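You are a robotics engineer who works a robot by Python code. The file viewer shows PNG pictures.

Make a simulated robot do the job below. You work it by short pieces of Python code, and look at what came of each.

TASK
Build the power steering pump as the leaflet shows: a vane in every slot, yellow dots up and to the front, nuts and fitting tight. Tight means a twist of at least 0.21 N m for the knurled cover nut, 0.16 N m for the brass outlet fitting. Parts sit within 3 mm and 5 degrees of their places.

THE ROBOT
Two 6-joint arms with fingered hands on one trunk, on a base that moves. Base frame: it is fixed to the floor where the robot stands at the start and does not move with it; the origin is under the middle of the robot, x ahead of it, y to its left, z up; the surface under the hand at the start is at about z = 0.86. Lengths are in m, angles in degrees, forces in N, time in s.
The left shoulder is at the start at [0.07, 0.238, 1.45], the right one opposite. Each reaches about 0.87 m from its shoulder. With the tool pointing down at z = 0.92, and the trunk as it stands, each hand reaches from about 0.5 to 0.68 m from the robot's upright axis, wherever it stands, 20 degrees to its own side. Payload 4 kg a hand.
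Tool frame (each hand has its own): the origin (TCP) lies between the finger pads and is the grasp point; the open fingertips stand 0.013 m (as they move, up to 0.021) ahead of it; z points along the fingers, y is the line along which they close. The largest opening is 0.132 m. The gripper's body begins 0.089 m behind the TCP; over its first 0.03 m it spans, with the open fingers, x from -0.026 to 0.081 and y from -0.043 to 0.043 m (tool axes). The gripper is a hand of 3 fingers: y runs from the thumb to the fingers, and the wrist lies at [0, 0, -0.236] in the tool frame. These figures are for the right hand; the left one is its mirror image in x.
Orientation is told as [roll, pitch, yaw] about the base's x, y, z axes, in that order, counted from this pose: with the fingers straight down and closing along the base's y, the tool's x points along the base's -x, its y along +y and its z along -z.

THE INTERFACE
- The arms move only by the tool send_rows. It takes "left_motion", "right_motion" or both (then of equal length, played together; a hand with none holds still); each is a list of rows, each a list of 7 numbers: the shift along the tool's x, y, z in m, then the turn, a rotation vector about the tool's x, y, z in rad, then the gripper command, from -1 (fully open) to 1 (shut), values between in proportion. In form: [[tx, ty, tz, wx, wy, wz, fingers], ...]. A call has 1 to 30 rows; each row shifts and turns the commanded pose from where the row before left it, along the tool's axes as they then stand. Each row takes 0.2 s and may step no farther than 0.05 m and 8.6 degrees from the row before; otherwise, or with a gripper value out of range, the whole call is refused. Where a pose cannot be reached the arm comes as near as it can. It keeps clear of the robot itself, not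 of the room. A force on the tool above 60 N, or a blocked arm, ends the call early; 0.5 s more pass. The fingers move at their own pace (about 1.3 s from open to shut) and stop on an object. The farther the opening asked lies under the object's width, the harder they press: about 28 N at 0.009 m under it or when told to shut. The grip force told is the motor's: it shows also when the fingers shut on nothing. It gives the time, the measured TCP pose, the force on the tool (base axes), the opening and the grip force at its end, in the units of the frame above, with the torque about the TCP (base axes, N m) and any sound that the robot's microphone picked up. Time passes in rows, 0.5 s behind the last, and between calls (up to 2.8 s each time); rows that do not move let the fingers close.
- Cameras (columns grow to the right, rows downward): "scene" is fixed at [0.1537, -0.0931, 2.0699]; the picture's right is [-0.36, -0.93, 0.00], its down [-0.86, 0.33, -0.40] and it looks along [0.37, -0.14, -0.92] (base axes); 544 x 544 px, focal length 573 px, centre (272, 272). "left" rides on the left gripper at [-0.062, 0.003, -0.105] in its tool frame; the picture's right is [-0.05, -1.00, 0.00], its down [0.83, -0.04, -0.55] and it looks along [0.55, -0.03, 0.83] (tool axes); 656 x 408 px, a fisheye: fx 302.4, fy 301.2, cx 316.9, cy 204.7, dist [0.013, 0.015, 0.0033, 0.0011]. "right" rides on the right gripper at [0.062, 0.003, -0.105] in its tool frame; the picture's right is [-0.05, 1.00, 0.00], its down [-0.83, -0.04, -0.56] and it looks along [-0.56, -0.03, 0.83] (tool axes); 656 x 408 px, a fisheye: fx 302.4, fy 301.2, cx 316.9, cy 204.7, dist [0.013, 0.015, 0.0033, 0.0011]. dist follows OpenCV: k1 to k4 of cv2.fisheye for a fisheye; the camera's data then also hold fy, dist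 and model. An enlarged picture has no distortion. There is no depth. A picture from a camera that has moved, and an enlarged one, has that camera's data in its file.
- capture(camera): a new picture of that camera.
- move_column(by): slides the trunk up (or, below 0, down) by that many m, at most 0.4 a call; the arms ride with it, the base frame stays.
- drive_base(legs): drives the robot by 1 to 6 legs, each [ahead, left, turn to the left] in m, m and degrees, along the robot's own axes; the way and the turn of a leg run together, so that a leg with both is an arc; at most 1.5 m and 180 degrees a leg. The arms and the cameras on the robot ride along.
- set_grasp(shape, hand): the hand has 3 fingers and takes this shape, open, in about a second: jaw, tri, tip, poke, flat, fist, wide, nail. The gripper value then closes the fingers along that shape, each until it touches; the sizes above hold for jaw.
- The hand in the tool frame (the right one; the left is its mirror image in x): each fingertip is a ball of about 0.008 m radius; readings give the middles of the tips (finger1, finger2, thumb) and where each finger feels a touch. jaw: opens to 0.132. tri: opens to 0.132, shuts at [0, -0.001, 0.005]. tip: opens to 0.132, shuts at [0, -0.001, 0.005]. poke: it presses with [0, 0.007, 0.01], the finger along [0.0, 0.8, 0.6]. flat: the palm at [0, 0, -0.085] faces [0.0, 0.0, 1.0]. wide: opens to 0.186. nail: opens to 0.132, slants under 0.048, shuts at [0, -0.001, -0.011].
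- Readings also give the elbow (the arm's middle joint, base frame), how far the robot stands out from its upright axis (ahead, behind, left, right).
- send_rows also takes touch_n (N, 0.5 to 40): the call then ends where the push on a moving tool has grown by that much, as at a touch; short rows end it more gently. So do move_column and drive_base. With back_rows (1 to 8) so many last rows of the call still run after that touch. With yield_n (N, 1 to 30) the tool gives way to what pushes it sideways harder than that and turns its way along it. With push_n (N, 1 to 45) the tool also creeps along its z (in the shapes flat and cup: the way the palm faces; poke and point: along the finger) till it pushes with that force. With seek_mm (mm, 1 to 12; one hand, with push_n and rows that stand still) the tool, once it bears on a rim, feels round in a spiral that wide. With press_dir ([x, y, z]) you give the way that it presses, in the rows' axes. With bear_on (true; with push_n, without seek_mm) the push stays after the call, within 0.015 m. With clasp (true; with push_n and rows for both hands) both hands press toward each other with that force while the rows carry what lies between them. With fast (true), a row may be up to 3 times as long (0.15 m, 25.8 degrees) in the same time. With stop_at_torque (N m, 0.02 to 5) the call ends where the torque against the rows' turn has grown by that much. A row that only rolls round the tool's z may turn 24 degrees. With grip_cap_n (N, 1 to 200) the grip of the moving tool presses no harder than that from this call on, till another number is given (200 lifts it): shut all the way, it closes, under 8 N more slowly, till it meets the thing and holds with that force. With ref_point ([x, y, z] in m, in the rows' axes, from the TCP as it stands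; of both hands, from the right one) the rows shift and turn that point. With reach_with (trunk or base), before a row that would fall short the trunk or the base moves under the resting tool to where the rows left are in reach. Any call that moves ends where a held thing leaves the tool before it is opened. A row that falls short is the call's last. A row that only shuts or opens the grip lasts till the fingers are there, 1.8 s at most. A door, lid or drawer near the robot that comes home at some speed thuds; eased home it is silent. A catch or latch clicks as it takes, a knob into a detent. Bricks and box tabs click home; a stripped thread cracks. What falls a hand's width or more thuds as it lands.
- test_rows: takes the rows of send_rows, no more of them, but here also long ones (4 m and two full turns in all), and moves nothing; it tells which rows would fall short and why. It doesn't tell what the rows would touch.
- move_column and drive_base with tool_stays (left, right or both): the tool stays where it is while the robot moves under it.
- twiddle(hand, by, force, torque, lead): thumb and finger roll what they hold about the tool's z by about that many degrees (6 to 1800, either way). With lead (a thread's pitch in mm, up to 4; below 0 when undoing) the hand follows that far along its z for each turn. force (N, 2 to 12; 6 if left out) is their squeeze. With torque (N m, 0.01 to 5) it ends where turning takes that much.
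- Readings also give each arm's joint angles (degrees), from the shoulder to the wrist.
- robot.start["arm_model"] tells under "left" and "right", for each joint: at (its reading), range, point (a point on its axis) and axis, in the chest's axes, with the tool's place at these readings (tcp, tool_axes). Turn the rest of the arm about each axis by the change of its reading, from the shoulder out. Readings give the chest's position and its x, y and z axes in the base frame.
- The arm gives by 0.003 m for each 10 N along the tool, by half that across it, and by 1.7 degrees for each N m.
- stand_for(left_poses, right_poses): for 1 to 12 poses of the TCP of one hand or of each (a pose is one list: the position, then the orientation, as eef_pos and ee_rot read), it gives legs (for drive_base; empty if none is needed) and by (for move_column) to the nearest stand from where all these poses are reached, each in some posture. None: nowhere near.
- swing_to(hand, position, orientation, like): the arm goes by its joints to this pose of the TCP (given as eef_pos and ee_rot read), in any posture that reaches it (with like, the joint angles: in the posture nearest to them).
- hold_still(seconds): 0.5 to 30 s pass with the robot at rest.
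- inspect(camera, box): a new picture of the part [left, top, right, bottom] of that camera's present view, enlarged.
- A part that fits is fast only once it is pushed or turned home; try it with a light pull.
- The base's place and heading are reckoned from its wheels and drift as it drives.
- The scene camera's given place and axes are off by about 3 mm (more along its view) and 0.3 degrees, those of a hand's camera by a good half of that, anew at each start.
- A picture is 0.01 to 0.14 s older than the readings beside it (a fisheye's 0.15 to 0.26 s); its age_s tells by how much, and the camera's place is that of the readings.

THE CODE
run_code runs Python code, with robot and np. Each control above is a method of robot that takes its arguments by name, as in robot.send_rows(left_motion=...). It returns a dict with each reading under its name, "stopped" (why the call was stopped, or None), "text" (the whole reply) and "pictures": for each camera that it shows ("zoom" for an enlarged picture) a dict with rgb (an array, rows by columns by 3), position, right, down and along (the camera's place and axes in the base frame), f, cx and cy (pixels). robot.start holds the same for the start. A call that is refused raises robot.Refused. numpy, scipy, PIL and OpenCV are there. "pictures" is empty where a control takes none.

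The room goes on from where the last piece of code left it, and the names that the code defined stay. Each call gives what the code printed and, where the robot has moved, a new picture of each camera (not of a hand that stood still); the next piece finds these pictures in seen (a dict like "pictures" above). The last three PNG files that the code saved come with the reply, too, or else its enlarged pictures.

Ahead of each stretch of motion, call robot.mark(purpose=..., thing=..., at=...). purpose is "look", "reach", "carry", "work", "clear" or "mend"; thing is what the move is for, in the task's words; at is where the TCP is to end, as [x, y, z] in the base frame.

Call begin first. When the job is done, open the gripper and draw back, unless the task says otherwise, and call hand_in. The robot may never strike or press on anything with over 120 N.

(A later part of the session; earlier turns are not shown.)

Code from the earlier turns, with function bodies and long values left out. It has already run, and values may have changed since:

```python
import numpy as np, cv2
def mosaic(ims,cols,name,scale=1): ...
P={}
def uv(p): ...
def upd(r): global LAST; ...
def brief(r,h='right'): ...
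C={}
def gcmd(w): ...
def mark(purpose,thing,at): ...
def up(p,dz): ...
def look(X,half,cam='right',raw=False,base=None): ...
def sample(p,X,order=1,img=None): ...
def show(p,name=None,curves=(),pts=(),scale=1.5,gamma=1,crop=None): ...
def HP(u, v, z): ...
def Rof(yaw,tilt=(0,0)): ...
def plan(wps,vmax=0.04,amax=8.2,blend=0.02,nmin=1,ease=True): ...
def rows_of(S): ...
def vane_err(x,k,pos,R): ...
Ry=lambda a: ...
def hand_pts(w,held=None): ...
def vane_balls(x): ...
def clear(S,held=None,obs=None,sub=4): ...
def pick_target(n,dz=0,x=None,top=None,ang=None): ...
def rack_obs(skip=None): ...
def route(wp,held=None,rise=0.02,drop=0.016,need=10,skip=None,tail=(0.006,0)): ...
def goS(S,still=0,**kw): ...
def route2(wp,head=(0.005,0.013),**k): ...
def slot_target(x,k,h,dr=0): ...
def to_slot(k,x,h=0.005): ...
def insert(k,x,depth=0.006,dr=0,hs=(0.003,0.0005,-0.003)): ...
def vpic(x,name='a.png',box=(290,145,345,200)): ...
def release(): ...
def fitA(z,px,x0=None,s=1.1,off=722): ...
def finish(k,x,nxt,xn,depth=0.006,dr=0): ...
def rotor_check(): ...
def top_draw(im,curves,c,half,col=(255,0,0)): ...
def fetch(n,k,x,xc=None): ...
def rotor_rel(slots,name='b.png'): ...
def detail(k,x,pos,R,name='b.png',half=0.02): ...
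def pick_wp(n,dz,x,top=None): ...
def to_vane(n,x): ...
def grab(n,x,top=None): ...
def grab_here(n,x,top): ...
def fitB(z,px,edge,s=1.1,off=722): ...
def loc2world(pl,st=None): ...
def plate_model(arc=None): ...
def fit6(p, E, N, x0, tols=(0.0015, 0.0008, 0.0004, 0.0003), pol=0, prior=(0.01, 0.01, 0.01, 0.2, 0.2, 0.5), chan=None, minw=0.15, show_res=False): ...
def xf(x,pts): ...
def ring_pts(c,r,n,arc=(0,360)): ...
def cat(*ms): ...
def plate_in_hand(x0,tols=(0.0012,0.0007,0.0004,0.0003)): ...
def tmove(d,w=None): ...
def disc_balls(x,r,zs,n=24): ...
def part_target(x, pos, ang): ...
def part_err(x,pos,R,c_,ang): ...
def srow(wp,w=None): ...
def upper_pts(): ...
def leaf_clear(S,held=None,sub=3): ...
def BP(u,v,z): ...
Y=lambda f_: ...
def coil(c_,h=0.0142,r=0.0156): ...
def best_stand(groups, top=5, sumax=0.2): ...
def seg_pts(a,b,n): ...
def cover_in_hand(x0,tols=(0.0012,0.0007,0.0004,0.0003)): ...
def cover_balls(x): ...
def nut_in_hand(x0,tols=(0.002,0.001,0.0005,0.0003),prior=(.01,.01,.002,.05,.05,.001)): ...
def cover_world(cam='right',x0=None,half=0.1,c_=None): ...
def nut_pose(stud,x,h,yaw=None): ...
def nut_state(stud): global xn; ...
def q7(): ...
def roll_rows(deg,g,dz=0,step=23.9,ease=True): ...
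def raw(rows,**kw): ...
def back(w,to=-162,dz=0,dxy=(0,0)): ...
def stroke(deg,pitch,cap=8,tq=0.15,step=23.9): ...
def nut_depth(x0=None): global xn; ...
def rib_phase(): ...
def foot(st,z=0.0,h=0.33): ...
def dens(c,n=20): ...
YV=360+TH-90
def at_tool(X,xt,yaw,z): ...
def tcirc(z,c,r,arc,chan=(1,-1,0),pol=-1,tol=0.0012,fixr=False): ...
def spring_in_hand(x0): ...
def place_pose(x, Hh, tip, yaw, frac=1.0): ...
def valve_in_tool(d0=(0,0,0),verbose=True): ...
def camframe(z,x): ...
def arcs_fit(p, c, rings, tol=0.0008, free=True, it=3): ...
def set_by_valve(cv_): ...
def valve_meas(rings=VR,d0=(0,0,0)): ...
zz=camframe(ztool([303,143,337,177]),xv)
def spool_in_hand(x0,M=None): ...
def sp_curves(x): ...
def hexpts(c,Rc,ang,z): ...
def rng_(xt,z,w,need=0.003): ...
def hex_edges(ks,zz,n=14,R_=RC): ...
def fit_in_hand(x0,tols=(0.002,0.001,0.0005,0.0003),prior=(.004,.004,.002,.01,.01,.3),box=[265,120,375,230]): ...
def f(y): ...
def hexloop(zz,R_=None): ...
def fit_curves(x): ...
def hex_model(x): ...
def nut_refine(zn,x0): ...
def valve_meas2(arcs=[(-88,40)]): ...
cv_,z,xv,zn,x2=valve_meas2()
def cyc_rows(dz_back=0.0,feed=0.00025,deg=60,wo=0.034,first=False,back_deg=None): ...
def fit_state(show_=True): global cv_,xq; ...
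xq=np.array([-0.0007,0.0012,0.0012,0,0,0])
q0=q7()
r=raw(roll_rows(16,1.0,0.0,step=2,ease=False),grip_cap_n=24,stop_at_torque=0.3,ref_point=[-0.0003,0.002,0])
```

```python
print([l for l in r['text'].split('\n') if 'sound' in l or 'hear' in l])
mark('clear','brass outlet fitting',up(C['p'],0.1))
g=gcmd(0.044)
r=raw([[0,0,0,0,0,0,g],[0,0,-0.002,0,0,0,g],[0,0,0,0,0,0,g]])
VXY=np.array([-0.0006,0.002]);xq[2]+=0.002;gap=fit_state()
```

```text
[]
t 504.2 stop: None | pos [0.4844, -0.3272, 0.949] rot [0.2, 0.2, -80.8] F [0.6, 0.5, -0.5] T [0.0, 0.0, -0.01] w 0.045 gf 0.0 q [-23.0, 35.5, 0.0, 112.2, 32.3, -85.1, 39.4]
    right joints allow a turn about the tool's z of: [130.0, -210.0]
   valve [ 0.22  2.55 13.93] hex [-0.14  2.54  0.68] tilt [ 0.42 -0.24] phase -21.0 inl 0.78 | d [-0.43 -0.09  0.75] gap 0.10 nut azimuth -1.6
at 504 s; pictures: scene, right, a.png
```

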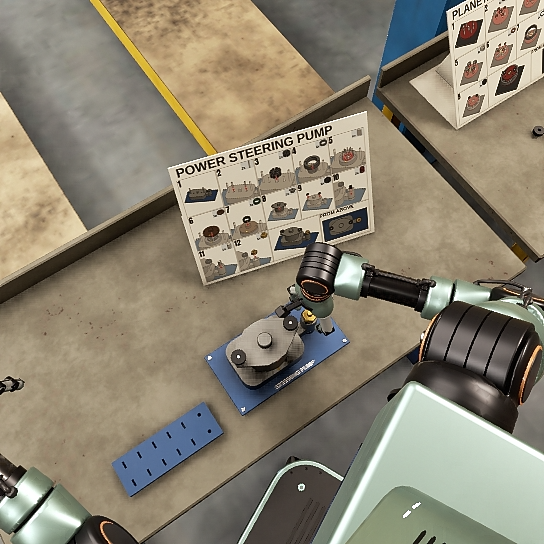

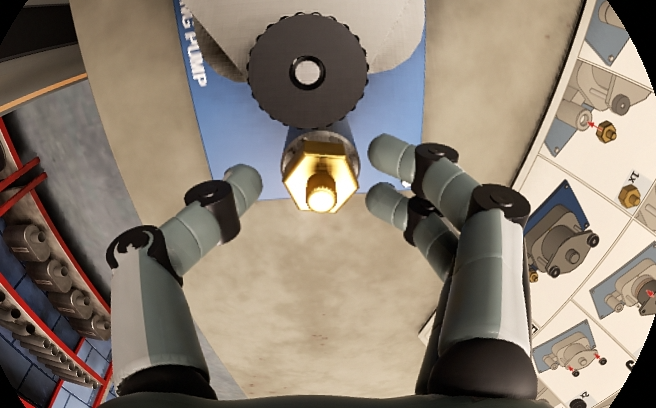

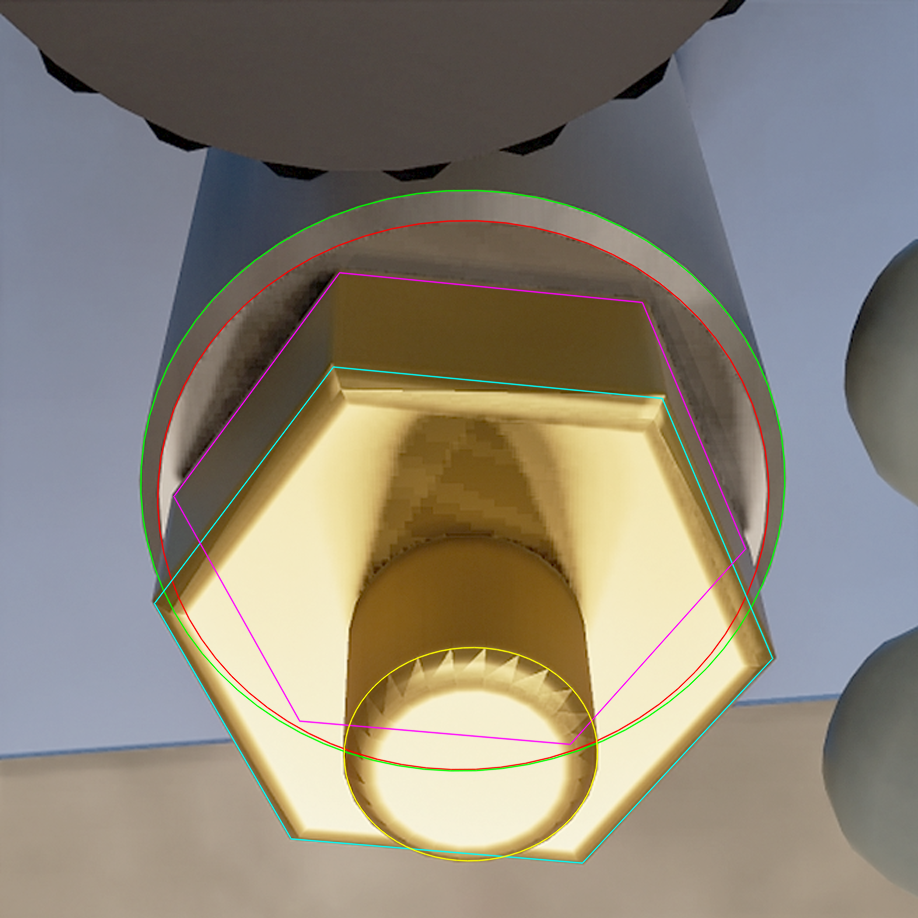

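```python
def ribs(p,cn,az,span=22):
    a=np.radians(np.arange(-span,span,0.25));X=np.array(cn)+np.stack([-.01465*np.cos(a+az),-.01465*np.sin(a+az),0*a],1);I=np.log(sample(p,X).mean(1)+6);m=~np.isnan(I)
    w=np.hanning(m.sum());I=I[m];return np.degrees(np.angle((w*(np.average(I,weights=w)-I)*np.exp(24j*a[m])).sum())/24)
print('when the spring went in',ribs(zz,[0.05018,0,-0.0459],0.0))
pk=C['p'].copy();C['p']=P['valve']-Rof(C['yaw'],C['tilt'])@cv_
xv,xnn,zn=valve_in_tool();x2=nut_refine(zn,xnn);az=np.arctan2(*(x2[:2]-cv_[:2])[::-1])
print('now',ribs(zn,x2[:3],az),np.degrees(az))
C['p'][2]+=0.0012
p0=C['p'].copy();u0,v0,_=uv(p0)
wp=[(up(p0,0.045),None,0.06,None),(BP(u0-0.01,v0-0.06,1.06),None,0.12,(0,0))]
S=plan(wp,vmax=0.03,blend=0.03);print(len(S),clear(S),leaf_clear(S));print(S.round(3));print(robot.test_rows(right_motion=rows_of(S))['text'])
```

```text
when the spring went in -4.528067956556835
   fit6 t [ 50.61   1.23 -33.12] yaw -0.00 axis [-0.16 -0.22] inl 0.52
   nut [ 50.37   1.22 -31.88] -0.218
now -2.325373743796849 -1.5199970322801966
6 {'studL': 152.4, 'studR': 34.6, 'valve': 5.3, 'cboss': 80.8, 'cup': 47.8, 'flL': 126.6, 'flR': 21.5, 'nutL': 141.4, 'nutR': 23.6} 148.1
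[[  0.484  -0.313   0.963 281.468   0.05    0.237  -0.155]
 [  0.484  -0.317   0.989 281.468   0.061   0.223  -0.146]
 [  0.485  -0.33    1.011 281.468   0.077   0.17   -0.112]
 [  0.486  -0.347   1.031 281.468   0.094   0.102  -0.067]
 [  0.488  -0.365   1.05  281.468   0.111   0.034  -0.022]
 [  0.488  -0.374   1.06  281.468   0.12    0.      0.   ]]
right hand would fall short: row 5, 6 (row 5: the arm can't take that pose from this posture; short by 0.023 m and 0.0 degrees; the last pose is in reach with the trunk moved by -0.45 m; with reach_with the robot looks for a place from which the rows are in reach)
right fingertips at the last pose, as now bent (base frame): [[0.513, -0.371, 1.057], [0.517, -0.395, 1.057], [0.455, -0.393, 1.058]]
at 504 s; pictures: scene, 1997_zoom.png
```

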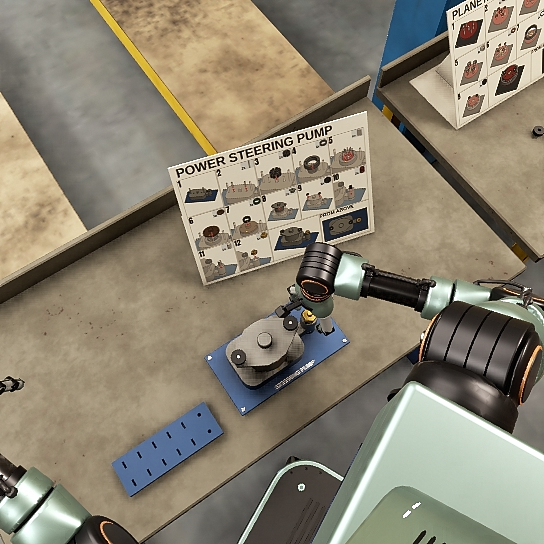

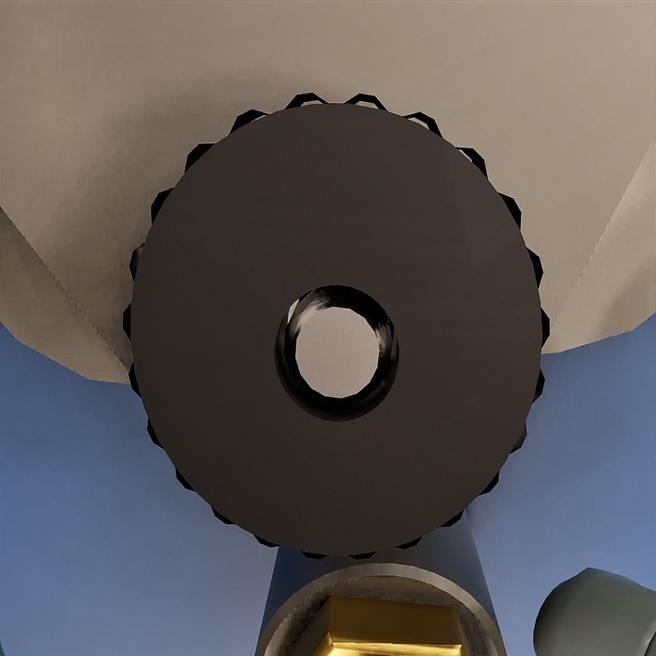

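```python
for du,dv,z_ in [(0.03,-0.03,1.06),(0.04,0,1.07),(0.02,0,1.06),(0.0,-0.08,1.03),(0.04,-0.05,1.06)]:
    wp=[(up(p0,0.045),None,0.06,None),(BP(u0+du,v0+dv,z_),None,0.132,(0,0))]
    S=plan(wp,vmax=0.03,blend=0.03);t=robot.test_rows(right_motion=rows_of(S));print((du,dv,z_),len(S),min(clear(S).values()),leaf_clear(S),t['text'].split('\n')[0][:90],clear(S[-1:],sub=1)['nutR'])
```

```text
(0.03, -0.03, 1.06) 6 5.3 138.1 every row is in reach 99.7
(0.04, 0, 1.07) 6 5.3 142.0 every row is in reach 90.0
(0.02, 0, 1.06) 6 5.3 148.1 every row is in reach 88.9
(0.0, -0.08, 1.03) 6 5.3 135.6 right hand would fall short: row 5, 6 (row 5: the arm can't take that pose from this postu 124.5
(0.04, -0.05, 1.06) 6 5.3 125.3 right hand would fall short: row 6 (row 6: the arm can't take that pose from this posture; 109.7
at 504 s; pictures: scene
```

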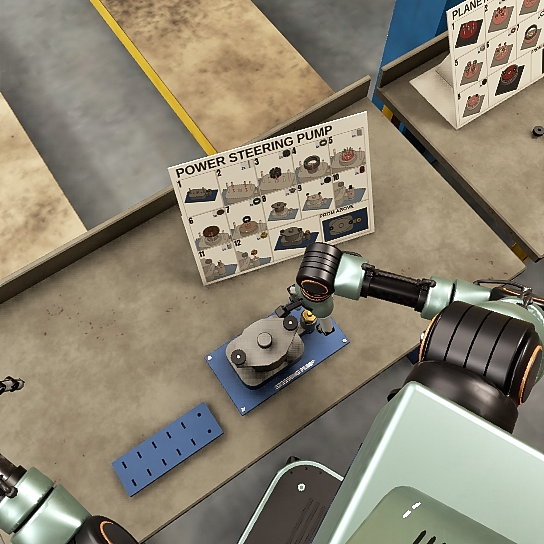

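```python
wp=[(up(p0,0.045),None,0.06,None),(BP(u0+0.035,v0-0.015,1.075),None,0.132,(0,0))]
S=plan(wp,vmax=0.03,blend=0.03)
mark('clear','brass outlet fitting',S[-1,:3])
r=goS(S,still=2)
zs=look(HP(0,-25,0.93),0.13,'scene');zr=look(HP(0,-50,0.95),0.11,'right');zl=look(HP(0,-20,0.93),0.13,'left')
mosaic([show(zs,scale=1.15,gamma=.8),show(zr,scale=1,gamma=.8),show(zl,scale=1,gamma=.8)],3,'a.png')
```

```text
t 506.0 stop: None | pos [0.5202, -0.3339, 1.0777] rot [0.1, 0.2, -80.8] F [0.1, 0.2, 0.6] T [0.0, 0.0, 0.0] w 0.1321 gf 0.0 q [-24.3, 72.0, 0.0, 124.2, 61.6, -79.3, 59.7]
    right joints allow a turn about the tool's z of: [110.0, -230.0]
    meanF [-0.13, -0.11, -0.14]
   world [ 0.5196 -0.3193  1.0777] yaw 281.47 tilt [ 0.22 -0.06] | meas-cmd mm [-2.11  0.31  2.7 ] dyaw 0.00 dtilt [ 0.22 -0.06]
at 506 s; pictures: scene, right, a.png
```

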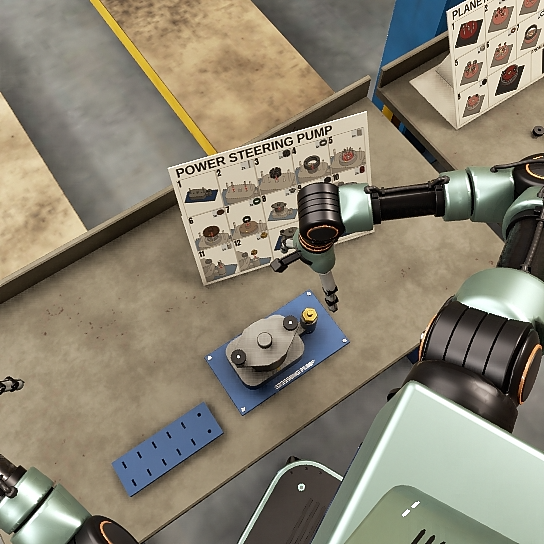

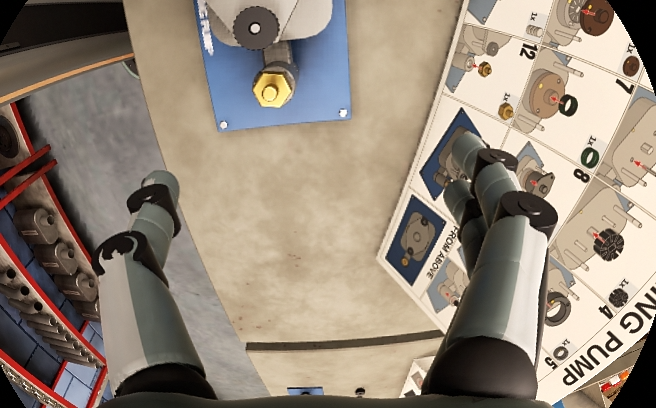

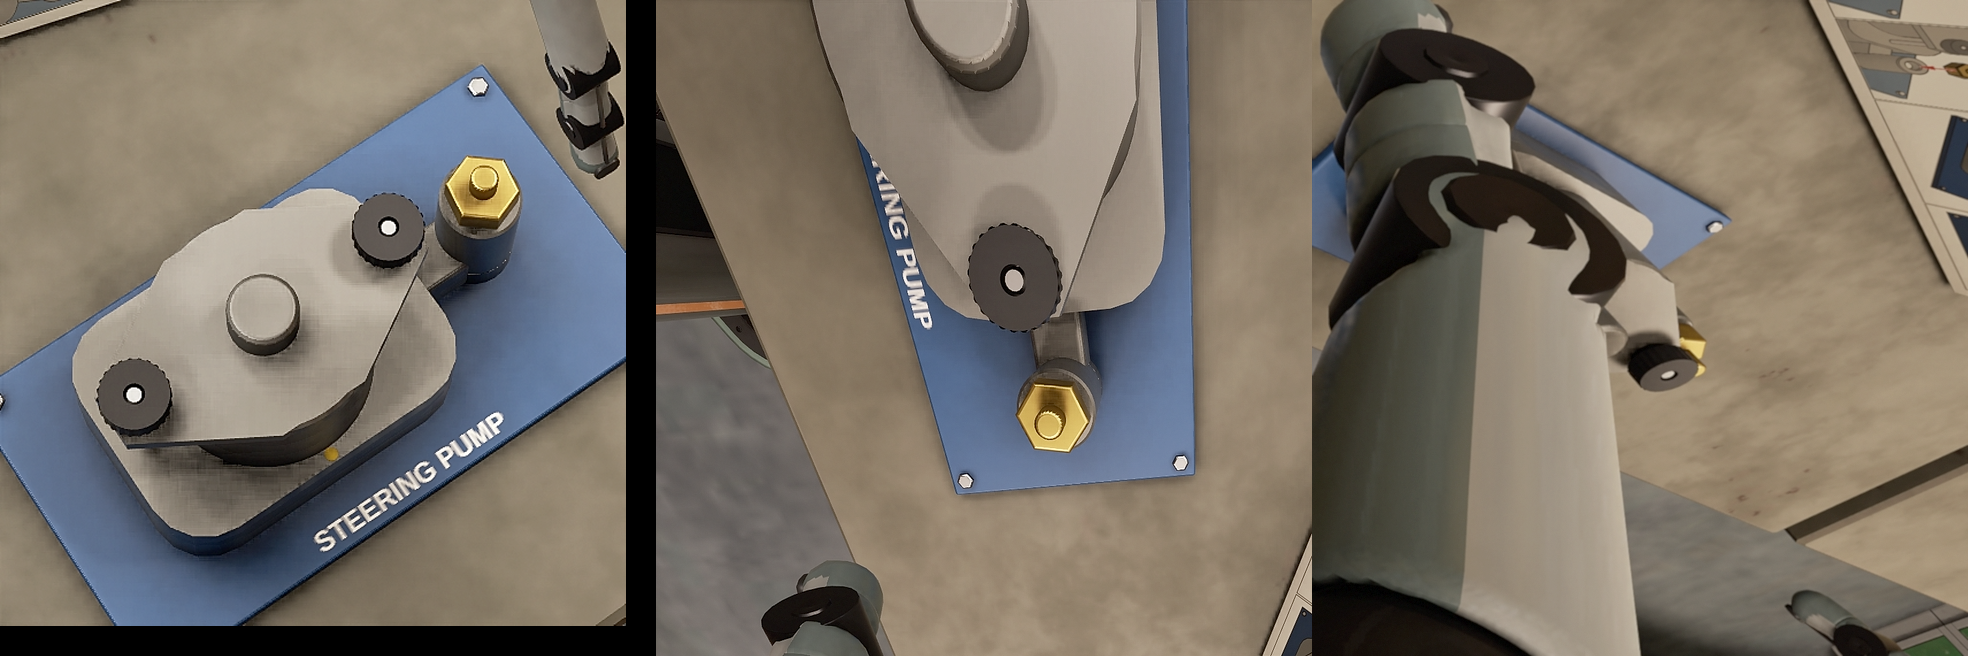

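Request:
hand_in()

```text
Handed in.
```

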